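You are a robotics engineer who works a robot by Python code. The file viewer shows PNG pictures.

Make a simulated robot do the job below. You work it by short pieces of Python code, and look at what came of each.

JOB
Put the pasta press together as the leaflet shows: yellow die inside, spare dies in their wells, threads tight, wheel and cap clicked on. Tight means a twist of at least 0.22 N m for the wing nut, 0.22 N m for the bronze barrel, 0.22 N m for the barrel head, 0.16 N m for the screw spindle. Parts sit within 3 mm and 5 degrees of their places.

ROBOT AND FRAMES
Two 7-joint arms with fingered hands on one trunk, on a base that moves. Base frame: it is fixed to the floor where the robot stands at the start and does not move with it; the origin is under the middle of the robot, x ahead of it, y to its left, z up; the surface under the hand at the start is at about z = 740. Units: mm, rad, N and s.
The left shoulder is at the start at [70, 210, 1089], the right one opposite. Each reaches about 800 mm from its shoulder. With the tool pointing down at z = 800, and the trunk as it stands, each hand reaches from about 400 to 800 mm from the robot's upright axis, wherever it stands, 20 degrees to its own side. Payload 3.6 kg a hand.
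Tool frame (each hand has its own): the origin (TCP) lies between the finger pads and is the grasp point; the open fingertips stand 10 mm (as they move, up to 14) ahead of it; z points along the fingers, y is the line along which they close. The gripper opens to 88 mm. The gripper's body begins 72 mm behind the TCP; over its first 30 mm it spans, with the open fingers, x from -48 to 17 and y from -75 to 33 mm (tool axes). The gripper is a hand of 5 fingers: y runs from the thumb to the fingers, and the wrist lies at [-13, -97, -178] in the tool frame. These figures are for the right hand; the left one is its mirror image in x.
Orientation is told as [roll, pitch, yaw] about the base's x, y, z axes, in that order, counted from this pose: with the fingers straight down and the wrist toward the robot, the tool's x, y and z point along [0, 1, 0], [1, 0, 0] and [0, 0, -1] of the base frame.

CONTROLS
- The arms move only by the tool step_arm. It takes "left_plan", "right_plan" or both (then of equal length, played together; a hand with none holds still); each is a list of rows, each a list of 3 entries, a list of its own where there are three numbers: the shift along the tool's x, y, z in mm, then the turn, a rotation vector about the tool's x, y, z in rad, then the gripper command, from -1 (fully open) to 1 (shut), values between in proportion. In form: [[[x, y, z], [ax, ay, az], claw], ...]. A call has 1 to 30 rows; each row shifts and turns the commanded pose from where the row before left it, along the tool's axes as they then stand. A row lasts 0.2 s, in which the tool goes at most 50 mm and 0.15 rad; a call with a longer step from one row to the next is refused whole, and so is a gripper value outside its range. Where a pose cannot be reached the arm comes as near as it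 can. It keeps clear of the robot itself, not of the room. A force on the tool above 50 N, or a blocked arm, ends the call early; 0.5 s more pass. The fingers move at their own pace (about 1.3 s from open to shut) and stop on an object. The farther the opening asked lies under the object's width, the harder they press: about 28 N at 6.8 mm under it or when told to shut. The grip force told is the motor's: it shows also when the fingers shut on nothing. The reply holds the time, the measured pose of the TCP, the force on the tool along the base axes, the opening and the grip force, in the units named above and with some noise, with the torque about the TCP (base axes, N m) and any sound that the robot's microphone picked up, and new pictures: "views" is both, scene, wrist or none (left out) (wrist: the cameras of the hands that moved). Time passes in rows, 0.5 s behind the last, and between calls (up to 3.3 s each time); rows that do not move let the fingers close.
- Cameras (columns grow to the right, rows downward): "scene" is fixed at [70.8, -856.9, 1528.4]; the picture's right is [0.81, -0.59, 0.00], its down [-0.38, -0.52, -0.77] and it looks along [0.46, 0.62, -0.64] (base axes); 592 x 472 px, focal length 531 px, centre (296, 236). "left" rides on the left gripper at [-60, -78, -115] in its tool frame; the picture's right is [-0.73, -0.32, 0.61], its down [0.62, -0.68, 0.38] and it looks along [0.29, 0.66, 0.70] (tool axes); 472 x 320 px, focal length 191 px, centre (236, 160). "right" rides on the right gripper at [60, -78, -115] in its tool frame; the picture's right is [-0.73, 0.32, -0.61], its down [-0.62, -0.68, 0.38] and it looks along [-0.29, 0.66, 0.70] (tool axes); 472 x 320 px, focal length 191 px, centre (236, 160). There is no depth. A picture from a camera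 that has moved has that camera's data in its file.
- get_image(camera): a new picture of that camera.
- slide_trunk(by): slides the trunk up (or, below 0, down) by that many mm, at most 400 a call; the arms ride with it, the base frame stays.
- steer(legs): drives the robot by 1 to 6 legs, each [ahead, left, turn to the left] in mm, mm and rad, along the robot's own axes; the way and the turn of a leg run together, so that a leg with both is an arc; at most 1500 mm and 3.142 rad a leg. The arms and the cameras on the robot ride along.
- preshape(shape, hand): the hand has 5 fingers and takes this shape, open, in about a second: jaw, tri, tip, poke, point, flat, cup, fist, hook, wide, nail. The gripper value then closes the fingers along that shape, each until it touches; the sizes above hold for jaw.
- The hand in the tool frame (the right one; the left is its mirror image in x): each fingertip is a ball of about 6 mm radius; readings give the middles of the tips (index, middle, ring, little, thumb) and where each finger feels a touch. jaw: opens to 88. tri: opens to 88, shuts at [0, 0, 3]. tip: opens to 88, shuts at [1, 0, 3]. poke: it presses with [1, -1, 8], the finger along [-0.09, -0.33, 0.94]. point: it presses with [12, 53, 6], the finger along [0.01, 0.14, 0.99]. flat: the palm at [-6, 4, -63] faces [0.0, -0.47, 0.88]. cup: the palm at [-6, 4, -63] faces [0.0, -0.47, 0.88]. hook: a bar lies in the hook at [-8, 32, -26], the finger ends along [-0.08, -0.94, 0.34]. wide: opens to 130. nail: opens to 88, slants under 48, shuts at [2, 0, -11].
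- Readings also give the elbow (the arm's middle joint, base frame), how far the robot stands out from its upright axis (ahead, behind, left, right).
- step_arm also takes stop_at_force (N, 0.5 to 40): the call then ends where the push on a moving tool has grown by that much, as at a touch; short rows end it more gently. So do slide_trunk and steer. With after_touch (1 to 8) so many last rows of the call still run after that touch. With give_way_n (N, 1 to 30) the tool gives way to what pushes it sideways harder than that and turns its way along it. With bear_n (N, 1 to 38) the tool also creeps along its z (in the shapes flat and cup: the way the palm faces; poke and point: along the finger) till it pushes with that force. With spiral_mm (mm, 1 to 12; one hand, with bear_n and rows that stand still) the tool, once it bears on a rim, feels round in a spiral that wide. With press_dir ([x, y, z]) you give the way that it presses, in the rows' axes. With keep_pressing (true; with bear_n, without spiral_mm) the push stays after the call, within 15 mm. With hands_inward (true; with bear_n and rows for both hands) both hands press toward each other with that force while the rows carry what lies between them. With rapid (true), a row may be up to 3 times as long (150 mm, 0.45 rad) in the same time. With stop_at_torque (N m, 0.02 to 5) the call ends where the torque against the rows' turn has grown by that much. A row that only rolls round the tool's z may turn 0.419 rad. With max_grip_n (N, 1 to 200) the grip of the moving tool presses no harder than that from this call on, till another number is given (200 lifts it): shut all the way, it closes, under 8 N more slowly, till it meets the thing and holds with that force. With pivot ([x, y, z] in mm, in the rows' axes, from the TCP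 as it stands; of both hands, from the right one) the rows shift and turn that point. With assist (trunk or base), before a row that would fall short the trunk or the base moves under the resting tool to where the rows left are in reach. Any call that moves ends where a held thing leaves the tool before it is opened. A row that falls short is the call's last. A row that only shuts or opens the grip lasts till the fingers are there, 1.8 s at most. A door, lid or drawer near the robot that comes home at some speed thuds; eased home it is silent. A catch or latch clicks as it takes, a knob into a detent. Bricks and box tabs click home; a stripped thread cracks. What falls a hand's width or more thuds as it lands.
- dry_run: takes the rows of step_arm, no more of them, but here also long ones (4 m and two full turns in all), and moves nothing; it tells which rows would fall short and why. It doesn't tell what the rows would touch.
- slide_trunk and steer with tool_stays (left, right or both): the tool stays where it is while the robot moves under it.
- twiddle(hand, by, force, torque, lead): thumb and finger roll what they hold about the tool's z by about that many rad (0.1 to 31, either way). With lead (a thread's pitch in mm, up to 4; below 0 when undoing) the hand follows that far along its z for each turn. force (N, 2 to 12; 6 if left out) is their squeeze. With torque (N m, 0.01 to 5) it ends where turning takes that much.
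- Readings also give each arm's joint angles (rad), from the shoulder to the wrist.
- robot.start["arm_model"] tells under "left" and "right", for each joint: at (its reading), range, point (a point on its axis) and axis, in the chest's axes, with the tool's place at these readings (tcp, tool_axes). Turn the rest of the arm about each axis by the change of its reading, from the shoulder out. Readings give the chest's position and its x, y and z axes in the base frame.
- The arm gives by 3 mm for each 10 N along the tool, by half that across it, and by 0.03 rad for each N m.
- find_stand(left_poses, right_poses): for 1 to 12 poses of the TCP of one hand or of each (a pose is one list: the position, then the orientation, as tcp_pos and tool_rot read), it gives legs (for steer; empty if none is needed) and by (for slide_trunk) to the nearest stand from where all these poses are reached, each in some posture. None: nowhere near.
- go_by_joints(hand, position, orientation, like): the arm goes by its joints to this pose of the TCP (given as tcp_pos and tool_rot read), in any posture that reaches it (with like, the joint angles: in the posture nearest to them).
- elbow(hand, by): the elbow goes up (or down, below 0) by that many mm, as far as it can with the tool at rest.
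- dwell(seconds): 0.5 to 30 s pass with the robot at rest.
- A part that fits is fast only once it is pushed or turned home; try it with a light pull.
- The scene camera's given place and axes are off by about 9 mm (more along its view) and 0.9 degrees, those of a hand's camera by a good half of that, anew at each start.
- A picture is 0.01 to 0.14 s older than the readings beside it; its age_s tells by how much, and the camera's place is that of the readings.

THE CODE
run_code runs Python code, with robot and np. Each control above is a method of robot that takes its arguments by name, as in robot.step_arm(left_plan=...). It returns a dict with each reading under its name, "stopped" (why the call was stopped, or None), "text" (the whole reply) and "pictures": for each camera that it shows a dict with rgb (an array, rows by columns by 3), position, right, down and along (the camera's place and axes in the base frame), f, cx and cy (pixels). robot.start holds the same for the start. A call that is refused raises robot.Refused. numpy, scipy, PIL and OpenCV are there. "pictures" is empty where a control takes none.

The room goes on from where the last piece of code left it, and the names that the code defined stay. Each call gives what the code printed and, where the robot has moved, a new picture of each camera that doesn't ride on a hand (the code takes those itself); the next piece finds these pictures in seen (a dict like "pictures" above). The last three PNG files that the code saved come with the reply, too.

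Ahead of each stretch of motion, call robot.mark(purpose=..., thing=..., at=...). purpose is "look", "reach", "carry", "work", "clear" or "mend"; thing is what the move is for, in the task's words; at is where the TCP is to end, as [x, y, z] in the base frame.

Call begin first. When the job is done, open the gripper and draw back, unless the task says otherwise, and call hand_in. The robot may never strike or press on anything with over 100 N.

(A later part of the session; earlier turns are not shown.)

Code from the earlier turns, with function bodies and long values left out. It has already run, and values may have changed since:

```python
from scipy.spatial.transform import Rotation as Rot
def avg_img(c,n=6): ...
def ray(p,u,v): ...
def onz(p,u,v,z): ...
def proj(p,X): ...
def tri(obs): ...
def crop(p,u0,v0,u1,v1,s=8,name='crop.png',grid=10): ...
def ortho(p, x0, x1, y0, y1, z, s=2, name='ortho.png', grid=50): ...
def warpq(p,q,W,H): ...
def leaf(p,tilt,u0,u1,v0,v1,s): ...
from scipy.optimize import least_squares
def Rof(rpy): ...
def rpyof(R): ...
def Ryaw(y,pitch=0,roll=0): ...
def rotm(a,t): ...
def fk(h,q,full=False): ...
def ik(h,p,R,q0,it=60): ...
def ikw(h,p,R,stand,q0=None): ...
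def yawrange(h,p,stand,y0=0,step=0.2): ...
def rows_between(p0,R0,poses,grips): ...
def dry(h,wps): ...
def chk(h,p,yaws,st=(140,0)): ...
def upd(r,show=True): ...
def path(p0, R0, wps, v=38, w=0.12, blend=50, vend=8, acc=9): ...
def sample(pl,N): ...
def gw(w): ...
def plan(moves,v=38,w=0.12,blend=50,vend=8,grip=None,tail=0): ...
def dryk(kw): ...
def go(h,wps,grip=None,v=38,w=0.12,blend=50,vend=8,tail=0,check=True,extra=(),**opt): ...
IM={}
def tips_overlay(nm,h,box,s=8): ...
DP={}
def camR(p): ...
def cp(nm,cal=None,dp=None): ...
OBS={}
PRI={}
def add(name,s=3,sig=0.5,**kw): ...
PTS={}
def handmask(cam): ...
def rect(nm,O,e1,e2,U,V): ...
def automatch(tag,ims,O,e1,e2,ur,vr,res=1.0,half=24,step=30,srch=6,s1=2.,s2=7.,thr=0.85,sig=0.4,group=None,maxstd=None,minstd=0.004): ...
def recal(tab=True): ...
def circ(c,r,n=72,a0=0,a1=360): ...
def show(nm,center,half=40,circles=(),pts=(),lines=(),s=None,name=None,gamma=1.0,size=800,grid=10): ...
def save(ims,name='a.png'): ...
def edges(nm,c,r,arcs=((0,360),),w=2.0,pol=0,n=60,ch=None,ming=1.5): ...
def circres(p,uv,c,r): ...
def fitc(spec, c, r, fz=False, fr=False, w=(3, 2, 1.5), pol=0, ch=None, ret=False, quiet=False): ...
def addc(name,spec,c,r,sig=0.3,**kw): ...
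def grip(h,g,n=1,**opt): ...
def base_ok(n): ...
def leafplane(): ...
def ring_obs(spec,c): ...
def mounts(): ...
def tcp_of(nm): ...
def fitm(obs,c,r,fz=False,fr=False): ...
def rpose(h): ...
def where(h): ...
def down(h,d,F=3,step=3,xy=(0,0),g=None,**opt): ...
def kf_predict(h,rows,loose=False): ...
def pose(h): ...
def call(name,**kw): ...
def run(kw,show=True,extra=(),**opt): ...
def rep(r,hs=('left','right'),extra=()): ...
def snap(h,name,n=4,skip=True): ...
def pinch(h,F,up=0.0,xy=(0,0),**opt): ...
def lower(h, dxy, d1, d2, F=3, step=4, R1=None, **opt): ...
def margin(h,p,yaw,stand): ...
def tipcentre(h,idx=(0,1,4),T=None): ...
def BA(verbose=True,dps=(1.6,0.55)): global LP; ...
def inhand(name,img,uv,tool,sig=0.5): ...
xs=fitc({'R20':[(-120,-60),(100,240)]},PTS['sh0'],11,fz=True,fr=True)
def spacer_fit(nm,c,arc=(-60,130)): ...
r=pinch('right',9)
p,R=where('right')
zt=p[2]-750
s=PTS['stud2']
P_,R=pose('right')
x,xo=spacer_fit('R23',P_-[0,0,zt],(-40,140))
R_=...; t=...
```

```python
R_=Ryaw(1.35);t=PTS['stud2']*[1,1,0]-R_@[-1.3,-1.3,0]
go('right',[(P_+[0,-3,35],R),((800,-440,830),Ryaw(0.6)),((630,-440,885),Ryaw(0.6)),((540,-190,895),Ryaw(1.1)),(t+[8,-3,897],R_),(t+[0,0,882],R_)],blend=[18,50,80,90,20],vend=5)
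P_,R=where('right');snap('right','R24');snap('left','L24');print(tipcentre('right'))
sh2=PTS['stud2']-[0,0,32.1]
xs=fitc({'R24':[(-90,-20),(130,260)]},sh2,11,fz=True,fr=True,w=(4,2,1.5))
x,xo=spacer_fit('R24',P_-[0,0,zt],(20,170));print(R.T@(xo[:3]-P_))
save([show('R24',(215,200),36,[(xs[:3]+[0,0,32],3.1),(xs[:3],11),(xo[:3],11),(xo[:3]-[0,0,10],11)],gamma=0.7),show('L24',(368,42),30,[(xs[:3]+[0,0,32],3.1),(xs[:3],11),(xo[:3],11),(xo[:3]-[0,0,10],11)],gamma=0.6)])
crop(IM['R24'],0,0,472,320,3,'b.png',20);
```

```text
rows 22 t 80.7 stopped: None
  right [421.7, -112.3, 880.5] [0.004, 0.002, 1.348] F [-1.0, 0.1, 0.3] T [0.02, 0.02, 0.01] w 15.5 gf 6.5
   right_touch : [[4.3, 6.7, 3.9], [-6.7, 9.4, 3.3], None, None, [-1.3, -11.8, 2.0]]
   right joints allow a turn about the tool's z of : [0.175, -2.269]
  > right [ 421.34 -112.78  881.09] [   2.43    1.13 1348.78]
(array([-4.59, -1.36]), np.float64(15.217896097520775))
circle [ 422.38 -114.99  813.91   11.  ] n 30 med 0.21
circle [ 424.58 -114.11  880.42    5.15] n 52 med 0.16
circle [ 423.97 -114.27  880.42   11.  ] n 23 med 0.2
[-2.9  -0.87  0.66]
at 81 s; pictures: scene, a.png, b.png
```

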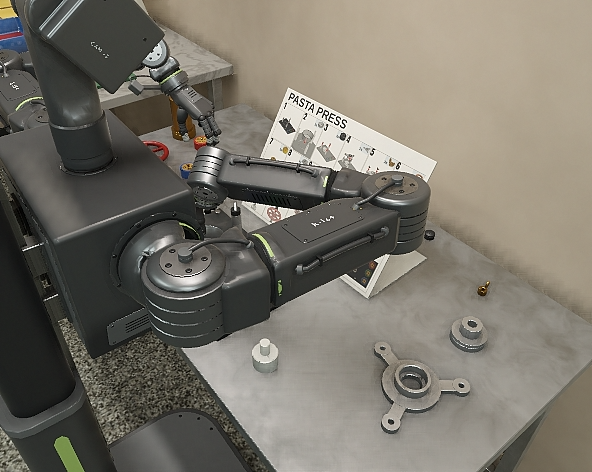

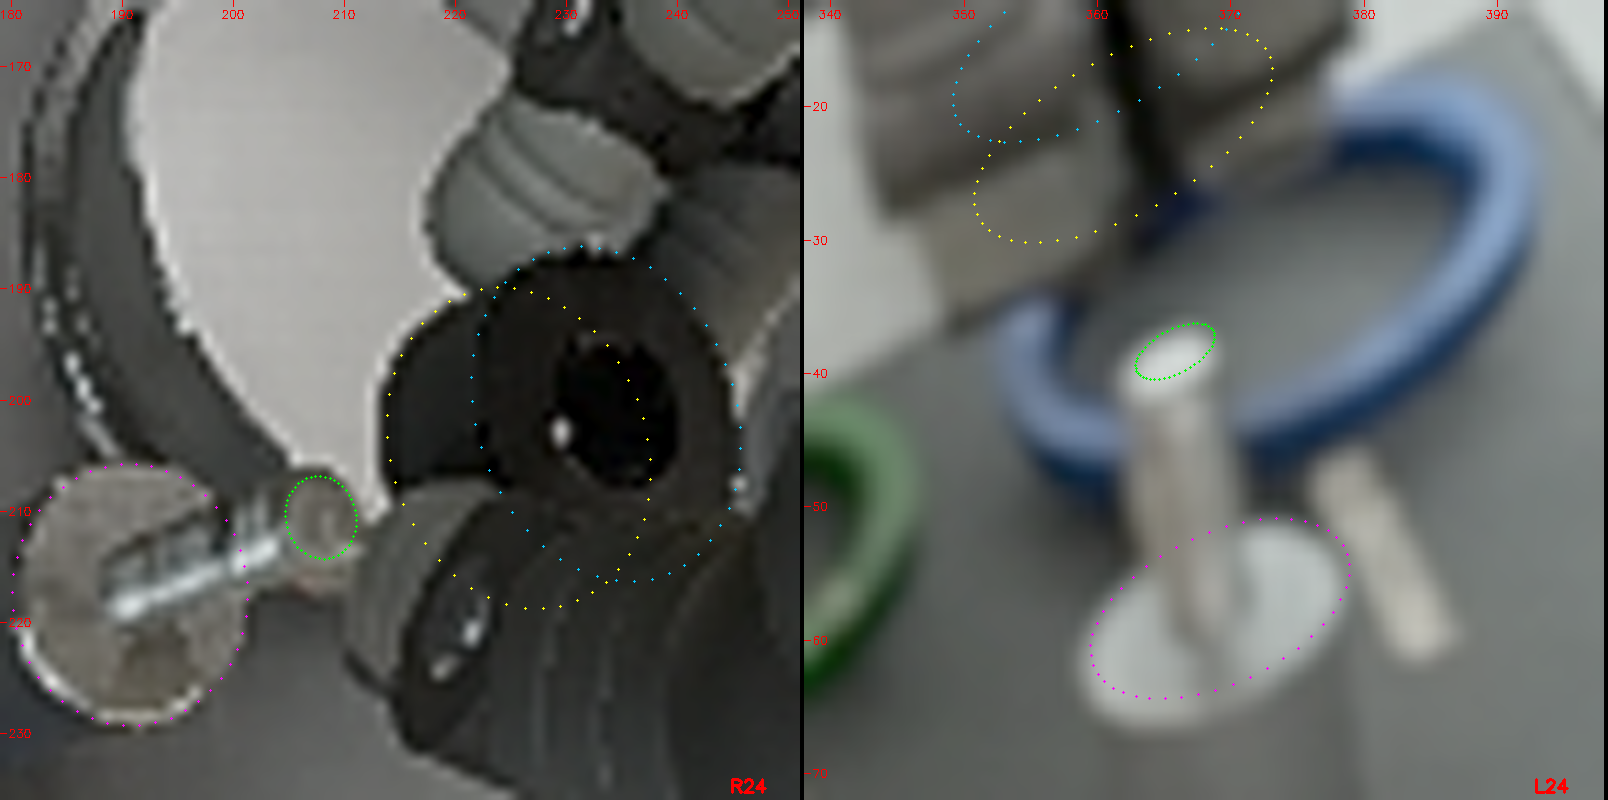

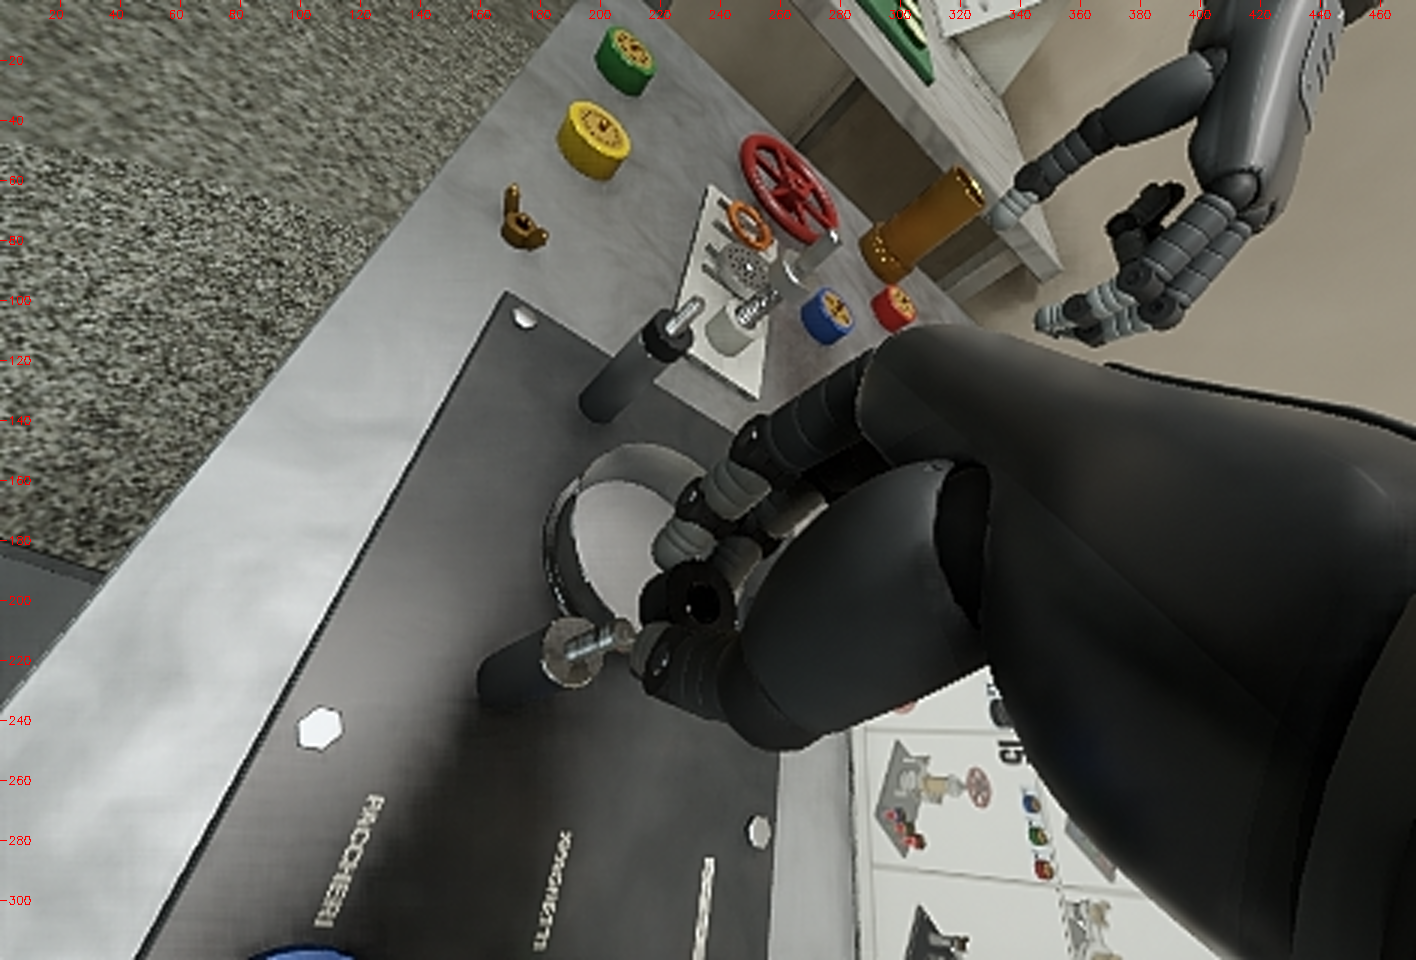

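```python
add('bNR',3,0.3,R24=(320,728));add('bFR',3,R24=(760,831));add('bNL',3,R24=(525,317));add('stud1',3,0.7,R24=(699,301));add('tNL',3,R24=(710,186));add('tFR',3,0.8,R24=(759,397))
OBS['sh2']={'R24':tuple(proj(cp('R24'),xs[:3]))+(0.3,)};PTS['sh2']=xs[:3].copy();PRI['sh2']=('sh',0.1)
x=fitc({'L17':[(60,200),(-20,60)]},xs[:3],11.3,fz=True,pol=-1);OBS['sh2']['L17']=tuple(proj(cp('L17'),x[:3]))+(0.4,)
r=lower('right',(-1.3,-0.5),20,41,3.5)
where('right');snap('right','R25')
save([show('R25',(225,200),36,[(PTS['stud2'],3.1),(PTS['sh2'],11)],gamma=0.6)])
```

```text
circle [ 423.13 -112.35  813.91   10.55] n 36 med 0.1
rows 3 t 81.7 stopped: None
  right [419.3, -112.0, 861.4] [0.006, 0.002, 1.348] F [0.1, 0.4, -0.1] T [-0.01, 0.02, -0.02] w 15.5 gf 6.2
   right_touch : [[3.8, 6.1, 3.2], [-6.7, 9.7, 2.2], None, None, [-0.6, -11.8, 2.2]]
   right joints allow a turn about the tool's z of : [0.175, -2.269]
rows 11 t 84.7 stopped: stopped in row 11 (right hand): the force on the tool changed by as much as was asked; the commanded pose now lies on the row's line, as far along as the tool got
  right [419.7, -112.4, 825.6] [0.004, 0.002, 1.348] F [-0.7, 0.3, 1.4] T [0.0, 0.02, -0.04] w 14.9 gf 7.1
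   right_touch : [[3.8, 7.1, 2.5], [-7.3, 8.7, 3.6], None, None, [-1.2, -11.5, 2.6]]
   right joints allow a turn about the tool's z of : [0.175, -2.443]
  > right [ 420.16 -112.71  825.4 ] [   4.32    1.57 1348.57]
at 85 s; pictures: scene, a.png
```

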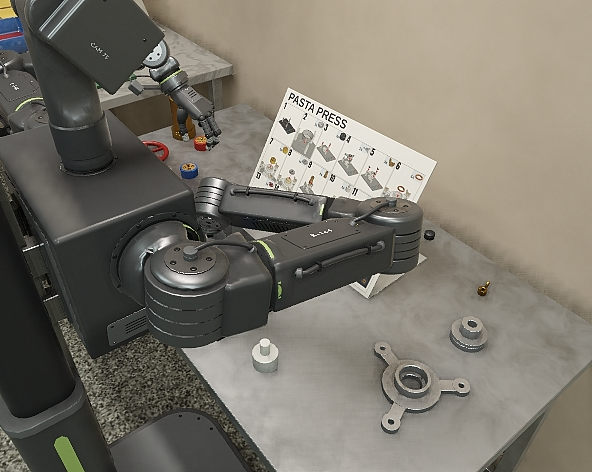

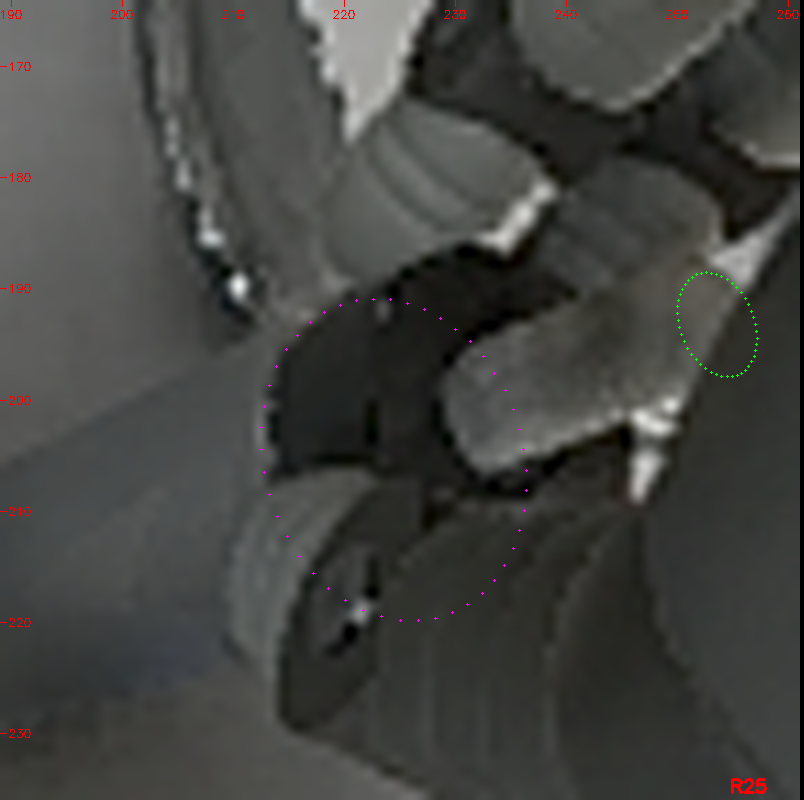

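```python
E=BA()
H=[fitc({'S0':None},onz(cp('S0'),u,v,751),4.5,fz=True,pol=1) for u,v in((382.6,348.1),(461.2,385.5),(391,421.6))]
SC=np.mean([h[:3] for h in H],0);print(SC,[(np.linalg.norm((h[:3]-SC)[:2]).round(1),np.degrees(np.arctan2(h[1]-SC[1],h[0]-SC[0])).round(1)) for h in H])
for z in(764,767,770):print(z,onz(cp('S0'),413,378.7,z))
cs=[((SC[0],SC[1],766),29),((SC[0],SC[1],766),23.5),((SC[0],SC[1],751),50),((SC[0],SC[1],751),29)]
save([show('S0',SC,40,cs),show('R17',(125,300),45,cs)])
S_=np.array([PTS[n] for n in('sh0','sh1','sh2')]);C_=S_.mean(0);print(C_,[(np.linalg.norm((h-C_)[:2]).round(1),np.degrees(np.arctan2(h[1]-C_[1],h[0]-C_[0])).round(1)) for h in S_],PTS['ring'])
```

```text
left [-3.94  0.19 -8.59 -4.79  0.81 -1.46] +- [1.55 1.4  1.32 0.5  0.54 0.55]
right [ 5.77  3.48 -2.58  1.53  2.17 11.03] +- [1.77 1.58 1.42 0.54 0.56 0.58]
scene [-0.34 20.87 -3.54  6.11 -5.55 16.49] +- [2.28 1.92 1.61 2.28 2.67 1.44]
{'bolt': (754.8, 0.6), 'plate': (753.6, 0.7), 'sh': (813.5, 0.5), 'spid': (750.9, 1.1), 'sptop': (749.9, 0.8), 'stud': (845.9, 0.6), 'table': (739.8, 0.4), 'tray': (746.2, 0.9)} 124 pts
{}
circle [ 589.18 -463.76  751.      4.52] n 60 med 0.2
circle [ 641.73 -601.15  751.      4.62] n 60 med 0.1
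circle [ 496.57 -577.74  751.      4.86] n 60 med 0.1
[ 575.82 -547.55  751.  ] [(np.float64(84.8), np.float64(80.9)), (np.float64(84.9), np.float64(-39.1)), (np.float64(84.8), np.float64(-159.1))]
764 [ 577.24 -547.08  764.  ]
767 [ 575.29 -548.27  767.  ]
770 [ 573.35 -549.46  770.  ]
[464.12 -39.25 813.46] [(np.float64(85.0), np.float64(1.3)), (np.float64(85.1), np.float64(121.2)), (np.float64(85.2), np.float64(-118.7))] [464.07 -39.   755.6 ]
at 85 s; pictures: a.png
```

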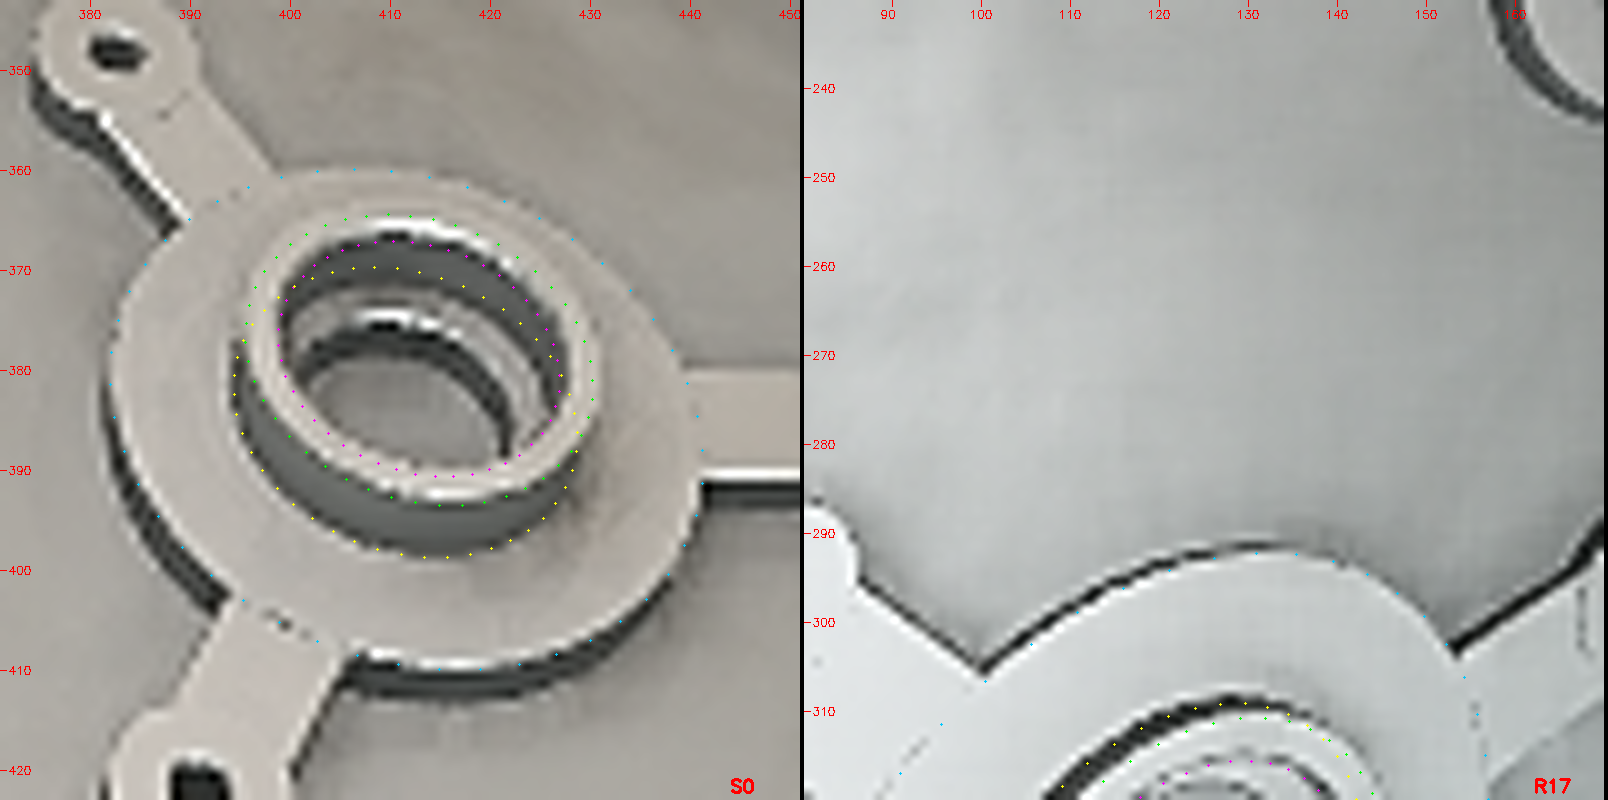

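```python
robot.mark(purpose='clear',thing='spacer',at=[421,-113,895])
grip('right',gw(36),show=False)
p,R=pose('right');R_=Ryaw(0.3)
robot.mark(purpose='reach',thing='spider (die holder)',at=[576,-547.5,762])
go('right',[(p+[0,0,70],R),((545,-190,895),Ryaw(1.05)),((600,-450,870),Ryaw(0.4)),((576,-547.5,845),R_),((576,-547.5,800),R_)],grip=(gw(76),1.0),blend=[28,80,60,25],vend=5)
where('right');snap('right','R26');snap('left','L26')
xo=fitc({'R26':[(120,240)]},(SC[0],SC[1],766),29,fz=True,fr=True,pol=-1)
xh=fitc({'R26':None},(H[0][0],H[0][1],750.5),4.8,fz=True,pol=1)
save([crop(IM['R26'],0,0,472,320,2.3,None,20),show('R26',SC,65,[(xo[:3],29),(xo[:3],24),((xo[0],xo[1],750),29),((xo[0],xo[1],750),50)],size=736)])
```

```text
rows 20 t 91.0 stopped: None
  right [576.3, -546.8, 800.2] [-0.002, -0.01, 0.305] F [-0.3, -0.3, -0.3] T [0.03, 0.02, 0.01] w 78.0 gf 0.0
   right joints allow a turn about the tool's z of : [0.873, -2.618]
  > right [ 576.2  -547.9   800.01] [ -1.6   -7.94 304.05]
circle [ 575.81 -547.8   766.     29.  ] n 16 med 0.32
circle [ 589.03 -463.45  750.5     4.94] n 60 med 0.31
at 91 s; pictures: scene, a.png
```

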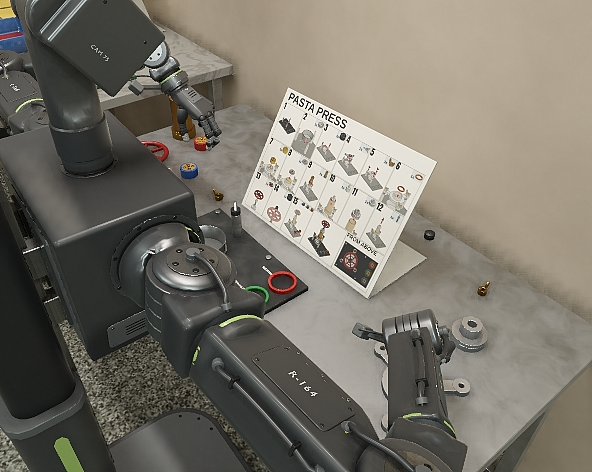

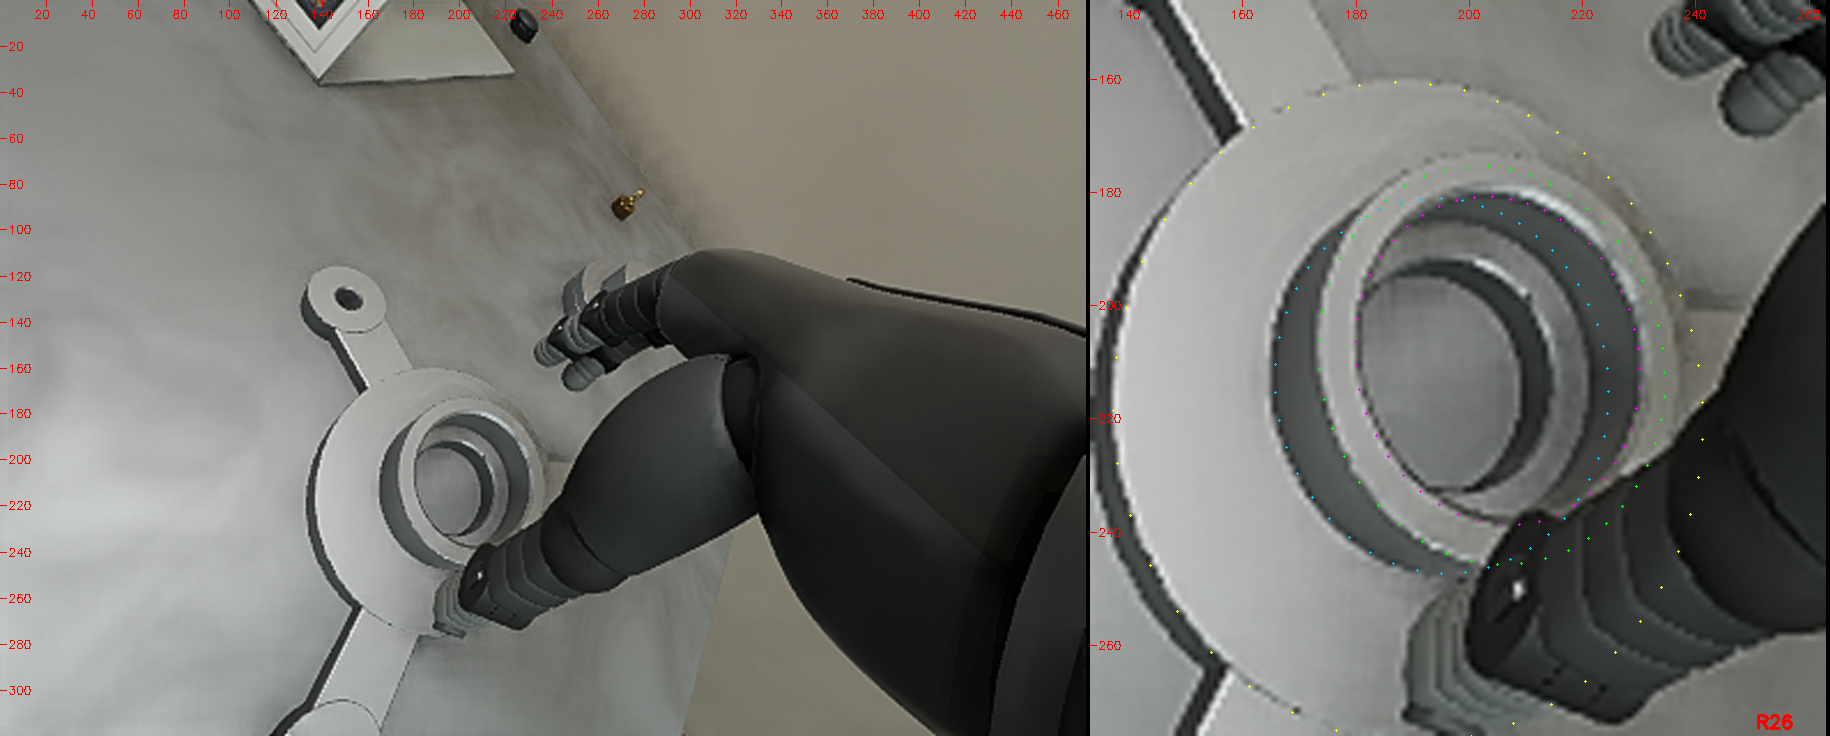

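```python
xi=fitc({'R26':[(150,270)]},(576,-547.5,766),24.5,fz=True,pol=1);xl=fitc({'R26':[(-60,80)]},(576,-547.5,748),24,fr=True);xl2=fitc({'R26':[(-60,80)]},(576,-547.5,748),19,fz=True)
go('right',[((576,-547.5,762),R_)],v=14,vend=3)
r=pinch('right',22);print(tipcentre('right'))
P_,R=where('right');snap('right','R27');ZT=P_[2]
xh=fitc({'R27':None},(H[0][0],H[0][1],750.5),4.8,fz=True,pol=1)
xo=fitc({'R27':[(100,200)]},(SC[0],SC[1],766),30,fz=True,fr=True,pol=-1)
crop(IM['R27'],0,0,472,320,3,'a.png',20);
```

```text
circle [ 575.62 -547.95  766.     23.59] n 20 med 0.23
circle [ 576.39 -547.6   750.83   24.  ] n 21 med 0.08
circle [ 576.07 -547.67  748.     18.8 ] n 23 med 0.07
rows 4 t 93.1 stopped: None
  right [578.2, -547.8, 761.6] [-0.001, -0.003, 0.296] F [-0.3, -1.0, 2.4] T [0.01, -0.17, -0.04] w 77.0 gf 0.1
   right_touch : [None, [-9.1, 45.1, 10.1], None, None, None]
   right joints allow a turn about the tool's z of : [0.873, -0.175]
rows 1 t 94.2 stopped: None
  right [576.3, -546.9, 761.6] [0.0, -0.005, 0.298] F [-0.4, 0.1, 3.0] T [0.0, -0.14, 0.01] w 57.4 gf 0.1
   right_mean force : [0.28, -0.13, 2.98]
   right_fingertips : [[6.5, 34.4, 3.0], [-6.7, 35.0, 3.4], [-20.9, -5.9, -46.8], [-29.9, -7.5, -51.4], [0.0, -36.4, 2.2]]
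   right_touch : [None, [-8.7, 35.1, 9.9], None, None, [-0.4, -30.9, 2.1]]
   right joints allow a turn about the tool's z of : [0.873, -0.175]
(array([-1.7 , -0.55]), np.float64(35.89501515627494))
  > right [ 577.1  -547.21  762.02] [ -0.33  -2.68 297.42]
circle [ 589.06 -463.9   750.5     4.94] n 58 med 0.29
circle [ 577.78 -548.1   766.     30.  ] n 16 med 0.12
at 94 s; pictures: scene, a.png
```

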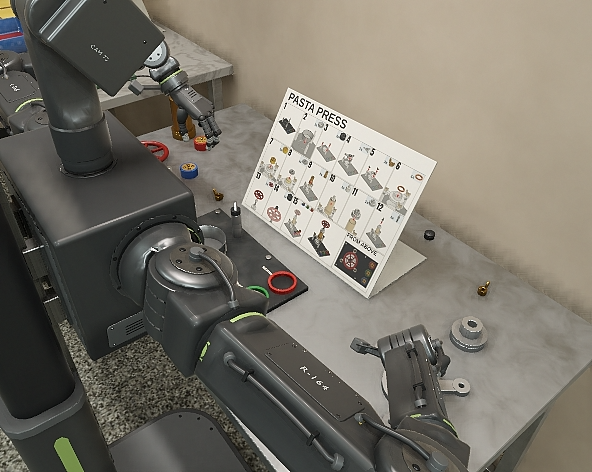

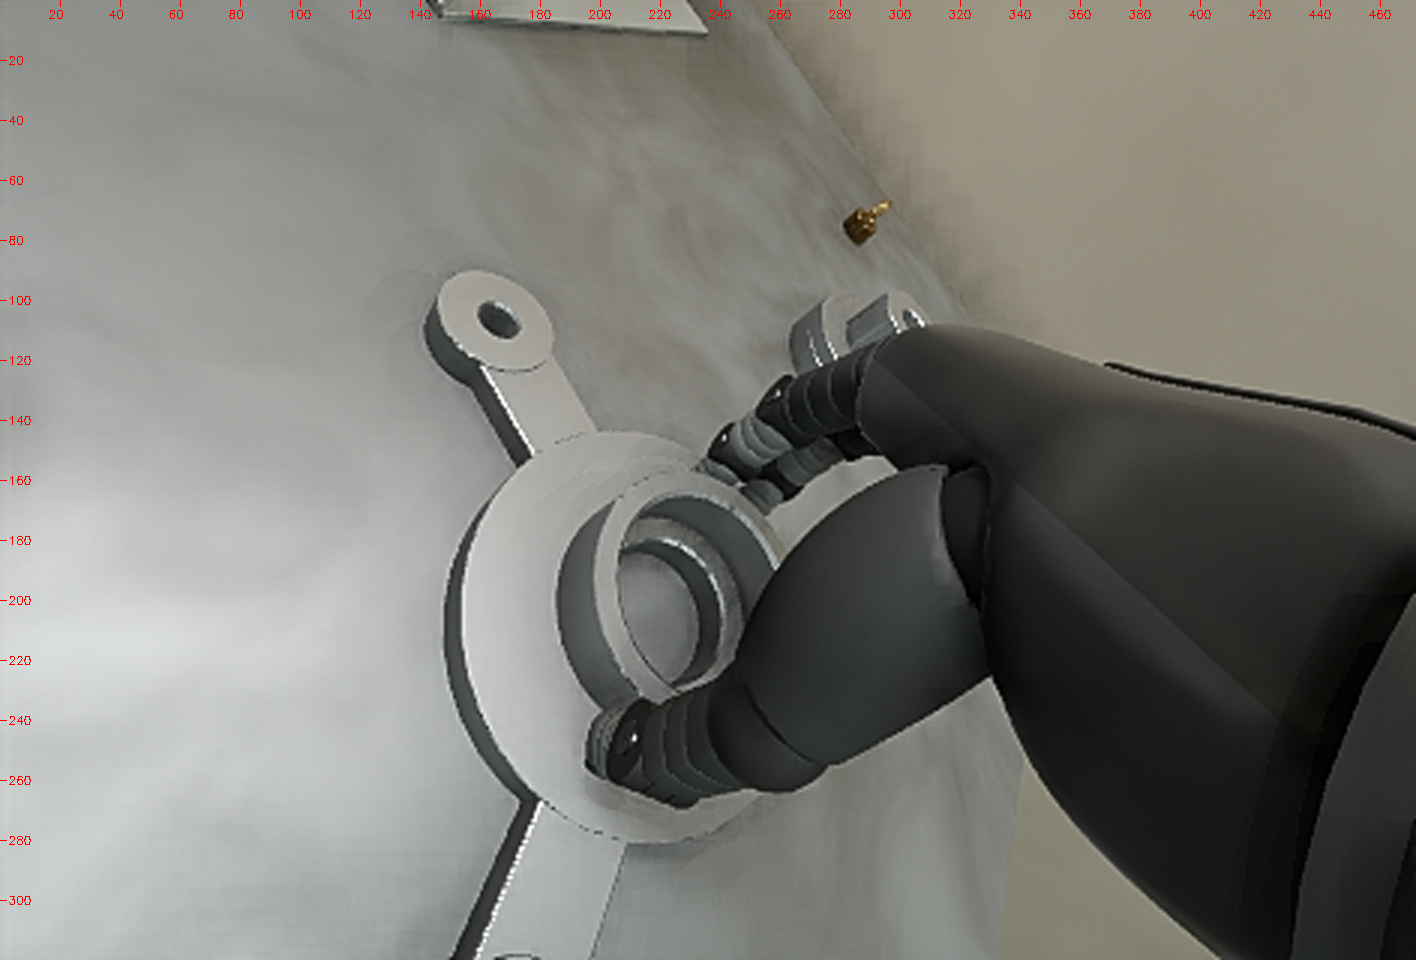

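```python
r=pinch('right',22,1.2);print(tipcentre('right'))
P_,R=where('right');snap('right','R28')
xh=fitc({'R28':None},(H[0][0],H[0][1],752),4.8,fz=True,pol=1)
xo=fitc({'R28':[(100,200)]},(SC[0],SC[1],767),30,fz=True,fr=True,pol=-1)
```

```text
rows 2 t 95.2 stopped: None
  right [576.6, -546.6, 762.5] [0.0, 0.001, 0.297] F [-0.6, 0.5, -0.1] T [0.01, 0.02, 0.02] w 51.6 gf 21.2
   right_fingertips : [[6.3, 29.5, 2.5], [-7.2, 30.6, 2.4], [-21.0, -6.2, -49.9], [-30.0, -6.8, -55.3], [1.5, -35.0, 3.1]]
   right_touch : [[6.7, 26.9, 3.2], [-7.8, 26.3, 2.2], None, None, [-0.1, -30.6, 2.7]]
   right joints allow a turn about the tool's z of : [0.873, -0.175]
(array([-3.08, -2.23]), np.float64(33.08801074499329))
  > right [ 576.92 -547.52  762.83] [ -0.02  -0.42 296.57]
circle [ 587.85 -464.63  752.      4.81] n 57 med 0.22
circle [ 576.5  -548.66  767.     30.  ] n 13 med 0.05
at 95 s; pictures: scene
```

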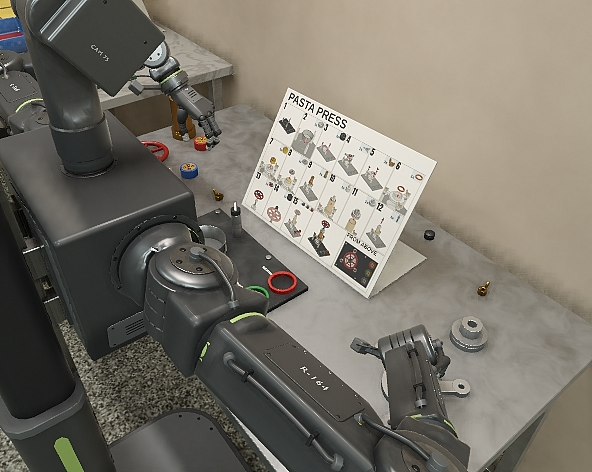

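```python
CEN=np.array([464.1,-39.2,0]);R_=Ryaw(1.002);t=CEN-R_@[-0.4,-1.6,0]
robot.mark(purpose='carry',thing='spider (die holder)',at=[t[0],t[1],847])
go('right',[(P_+[0,0,60],R),((590,-440,885),Ryaw(0.45)),((530,-190,898),Ryaw(0.9)),(t+[0,-3,898],R_),(t+[0,0,878],R_)],blend=[30,70,70,18],v=32,vend=4)
P_,R=where('right');snap('right','R29');snap('left','L29');print(tipcentre('right'))
crop(IM['R29'],0,0,472,320,3,'a.png',20);crop(IM['L29'],200,0,472,220,5,'b.png',20);
```

```text
rows 23 t 100.8 stopped: None
  right [464.0, -36.5, 875.8] [0.001, 0.004, 1.002] F [0.1, 0.8, -3.5] T [0.01, -0.01, 0.03] w 48.9 gf 22.2
   right_touch : [[7.0, 25.9, 3.2], [-6.8, 26.9, 3.2], None, None, [-1.0, -31.8, 2.6]]
   right joints allow a turn about the tool's z of : [0.698, -2.094]
  > right [464.17 -37.3  876.49] [   0.1     4.52 1001.29]
(array([-4.25, -2.41]), np.float64(33.14429977104516))
at 101 s; pictures: scene, a.png, b.png
```

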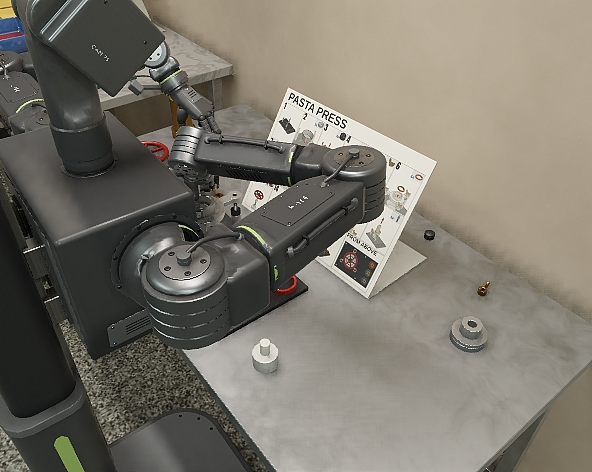

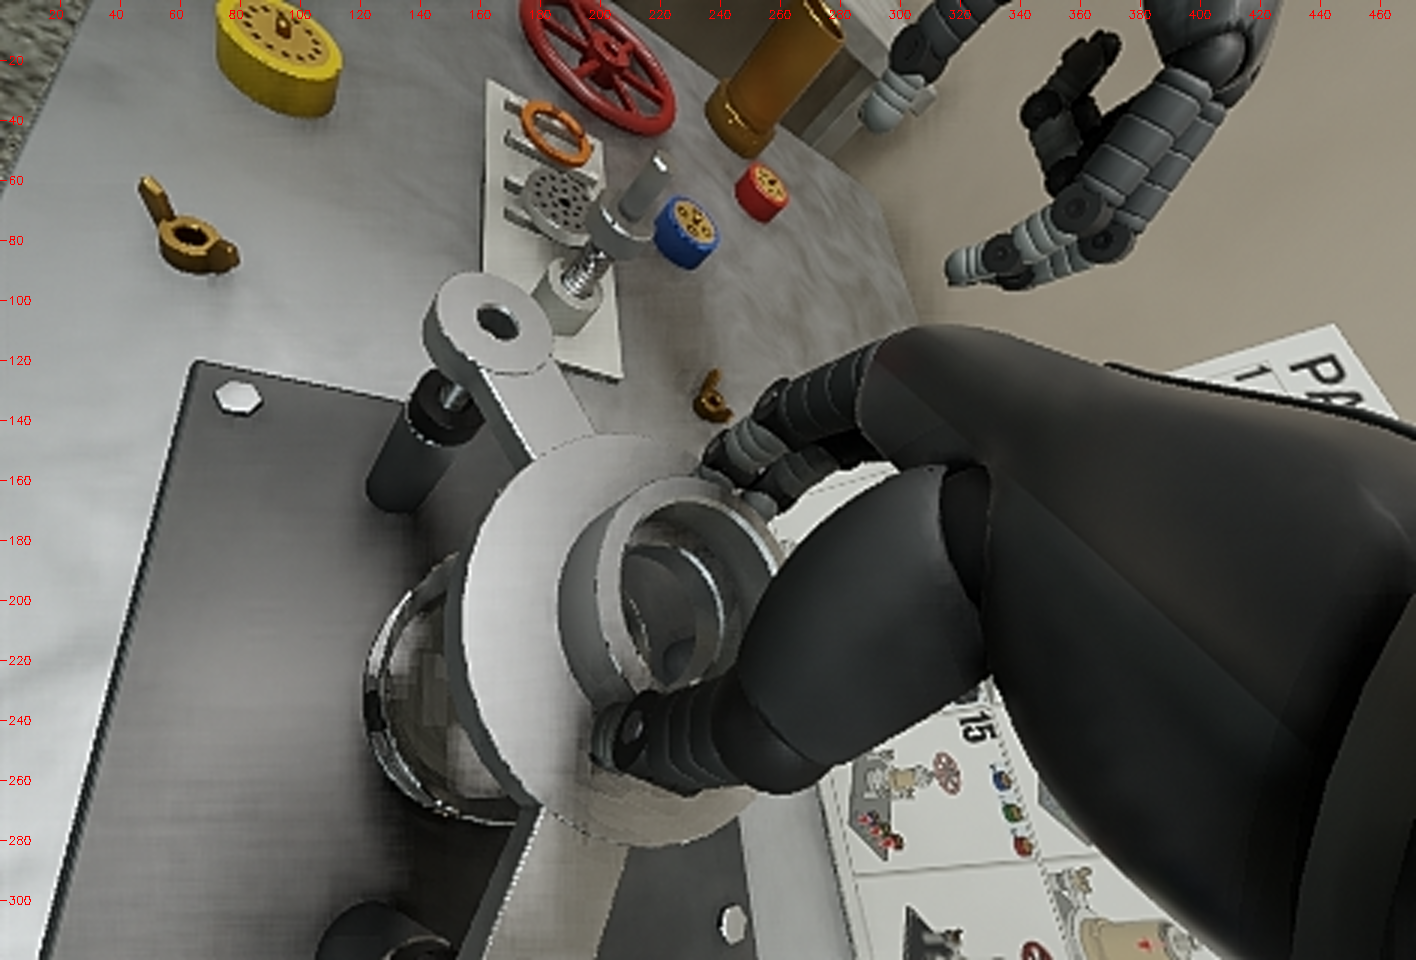

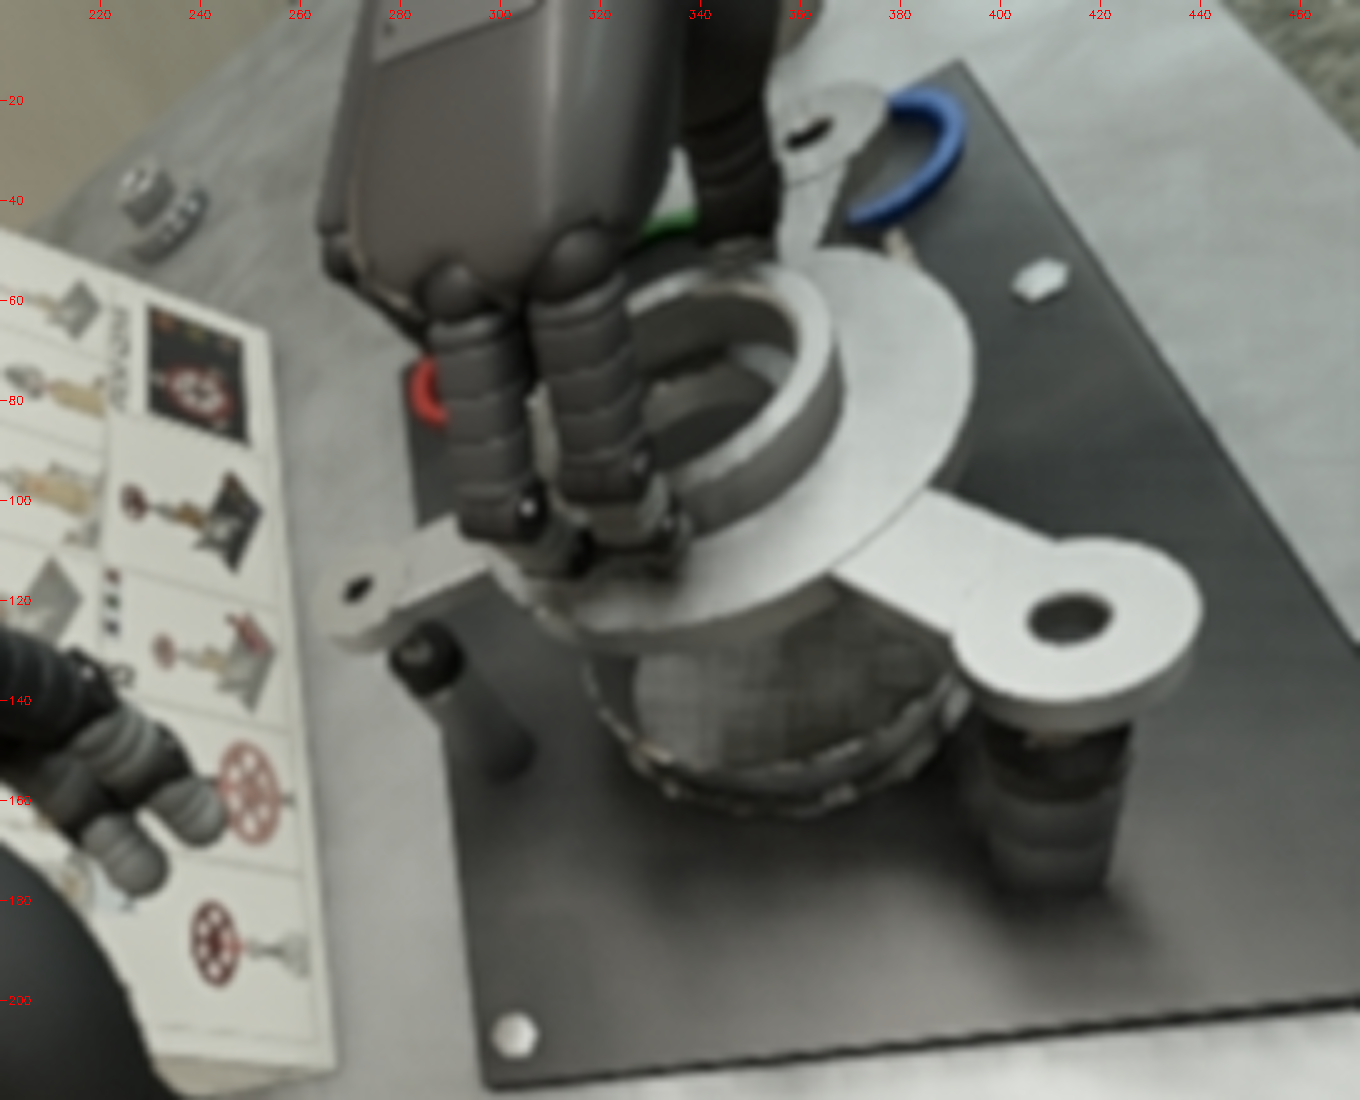

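```python
add('bFL',5,0.3,L29=(1515,1035));add('bNR',5,0.3,L29=(2040,279));add('bNL',3,0.3,R29=(238,398));add('bFR',3,R29=(734,925));add('tNL',3,R29=(487,79));add('lTL',3,R29=(1333,324))
add('lBL',5,0.7,L29=(1337,1068));add('lBL',3.5,0.7,L17=(936,748))
x=fitc({'R29':[(170,300)]},PTS['sh1'],11,fz=True,fr=True);OBS['sh1']['R29']=tuple(proj(cp('R29'),x[:3]))+(0.5,)
E=BA();print(DP['L29'],DP['L17'],DP['R29'])
S_=np.array([PTS[n] for n in('sh0','sh1','sh2')]);print(S_)
zt=P_[2]-(762.83-752)
ho={}
for k,i,uv in(('L29',0,(271.7,117.9)),('L29',1,(414,123.7)),('L29',2,(361.8,26.6)),('R29',1,(166.2,107.3))):
    x=fitc({k:None},onz(cp(k),*uv,zt),4.6,fz=True,pol=1,w=(2,1.5));ho[(k,i)]=proj(cp(k),x[:3]);print('   ',k,i,x[:2]-S_[i,:2])
xd,Ed=fitc({'R29':[(115,125),(135,228)],'L29':[(45,105),(140,225)]},(464,-39,zt),50,fr=True,pol=-1,ret=True)
def spid(y):
    R=Rot.from_rotvec(y[3:]).as_matrix();return [y[:3]+R@[85*np.cos(a),85*np.sin(a),0] for a in np.radians([1.27,121.27,241.27])]
def f(y):
    h=spid(y);return np.r_[np.concatenate([(proj(cp(k),h[i])-uv)/0.3 for (k,i),uv in ho.items()]),(y[:3]-xd[:3])/0.7]
s=least_squares(f,np.r_[464,-39,zt,0,0,0]);print(s.x[:3],s.x[3:]*1000,s.fun,zt);print(np.array(spid(s.x))-S_)
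h=spid(s.x)
save([show('L29',(350,90),90,[(a,4.7) for a in h]+[(xd[:3],50)]),show('R29',(190,190),100,[(a,4.7) for a in h]+[(xd[:3],50),(PTS['sh1'],11)])])
```

```text
circle [420.56  34.02 813.47  11.  ] n 21 med 0.19
left [-4.11  0.6  -8.54 -4.91  0.75 -1.4 ] +- [1.49 1.34 1.27 0.49 0.53 0.54]
right [ 5.74  3.62 -2.5   1.46  2.2  11.21] +- [1.67 1.47 1.34 0.51 0.53 0.55]
scene [-0.26 20.53 -3.49  6.54 -5.4  16.58] +- [2.27 1.89 1.59 2.24 2.66 1.41]
{'bolt': (754.6, 0.6), 'plate': (753.6, 0.6), 'sh': (813.5, 0.5), 'spid': (750.8, 1.1), 'sptop': (749.8, 0.8), 'stud': (845.9, 0.6), 'table': (739.8, 0.4), 'tray': (746.3, 0.9)} 124 pts
{('sh1', 'R29'): array([-0.8,  0.4])}
[ 0.41  0.32  0.78  0.01 -0.01 -0.11] [ 0.41 -1.14 -0.1  -0.59 -0.04 -0.16] [-0.31  0.69  0.57 -0.09 -0.14  0.45]
[[ 549.07  -37.4   813.51]
 [ 420.17   33.47  813.53]
 [ 423.19 -114.08  813.49]]
circle [547.73 -33.23 865.66   3.69] n 60 med 0.15
    L29 0 [-1.35  4.16]
circle [419.59  32.31 865.66   4.95] n 60 med 0.09
    L29 1 [-0.58 -1.16]
circle [ 424.65 -113.49  865.66    4.28] n 60 med 0.18
    L29 2 [1.46 0.59]
circle [419.08  32.37 865.66   4.83] n 56 med 0.32
    R29 1 [-1.09 -1.1 ]
circle [464.44 -39.72 864.9   50.  ] n 41 med 0.19
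[464.45 -39.64 864.21] [ 4.12 23.94 13.38] [ 0.1  -0.46  1.25  0.22 -0.38 -0.12  1.2   0.46  0.02  0.12 -0.98] 865.6637318579826
[[ 0.3   0.78 48.68]
 [-0.79 -1.05 52.05]
 [ 1.41 -0.63 51.38]]
at 101 s; pictures: a.png
```

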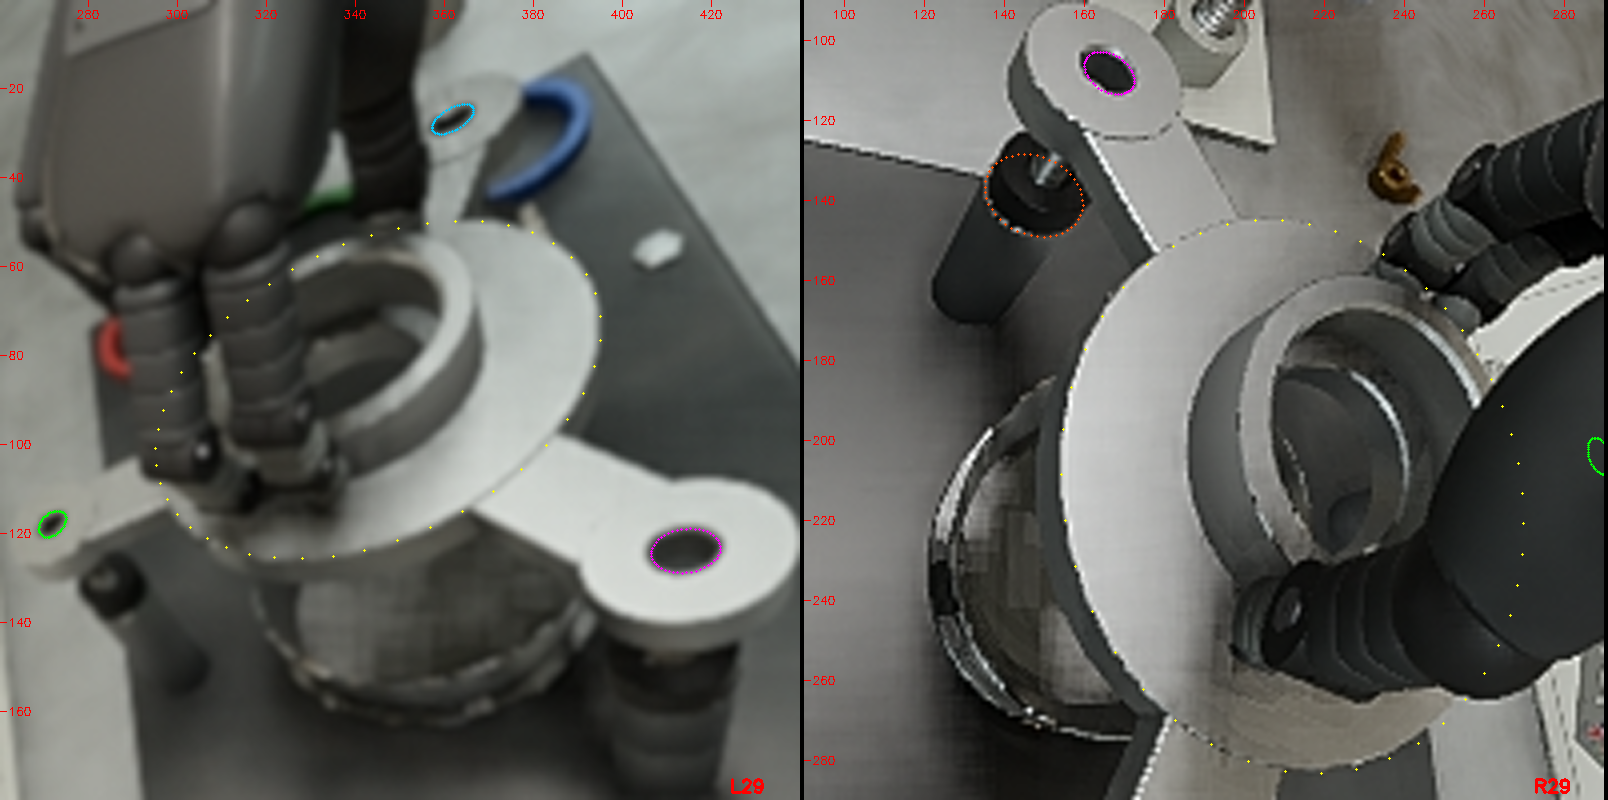

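```python
P_,R=pose('right');dR=Rot.from_rotvec([-0.002,-0.016,-0.013]).as_matrix();c=s.x[:3]-[0,0,6]
go('right',[(c+dR@(P_-c)+[-0.3,0.3,-3],dR@R)],v=10,vend=4,check=False)
r=down('right',31,5,3)
where('right');snap('right','R30');snap('left','L30')
save([show('L30',(350,100),100),show('R30',(190,190),100)])
```

```text
rows 1 t 101.4 stopped: None
  right [463.2, -36.7, 874.1] [-0.011, -0.002, 0.992] F [-1.0, 0.7, -3.6] T [0.0, -0.04, 0.01] w 48.9 gf 21.6
   right_touch : [[7.8, 27.0, 3.5], [-6.3, 27.3, 2.6], None, None, [-1.2, -31.0, 3.7]]
   right joints allow a turn about the tool's z of : [0.698, -2.094]
rows 11 t 104.3 stopped: stopped in row 11 (right hand): the force on the tool changed by as much as was asked; the commanded pose now lies on the row's line, as far along as the tool got
  right [464.0, -37.1, 849.8] [-0.012, -0.004, 0.99] F [-0.7, 0.2, -2.2] T [0.03, -0.06, -0.13] w 41.3 gf 21.7
   right_touch : [[6.9, 26.8, 3.3], [-3.5, 26.9, 8.1], None, None, [-0.9, -31.8, 2.8]]
   right joints allow a turn about the tool's z of : [0.524, -2.094]
  > right [464.18 -36.85 849.57] [-12.05  -4.81 990.22]
at 104 s; pictures: scene, a.png
```

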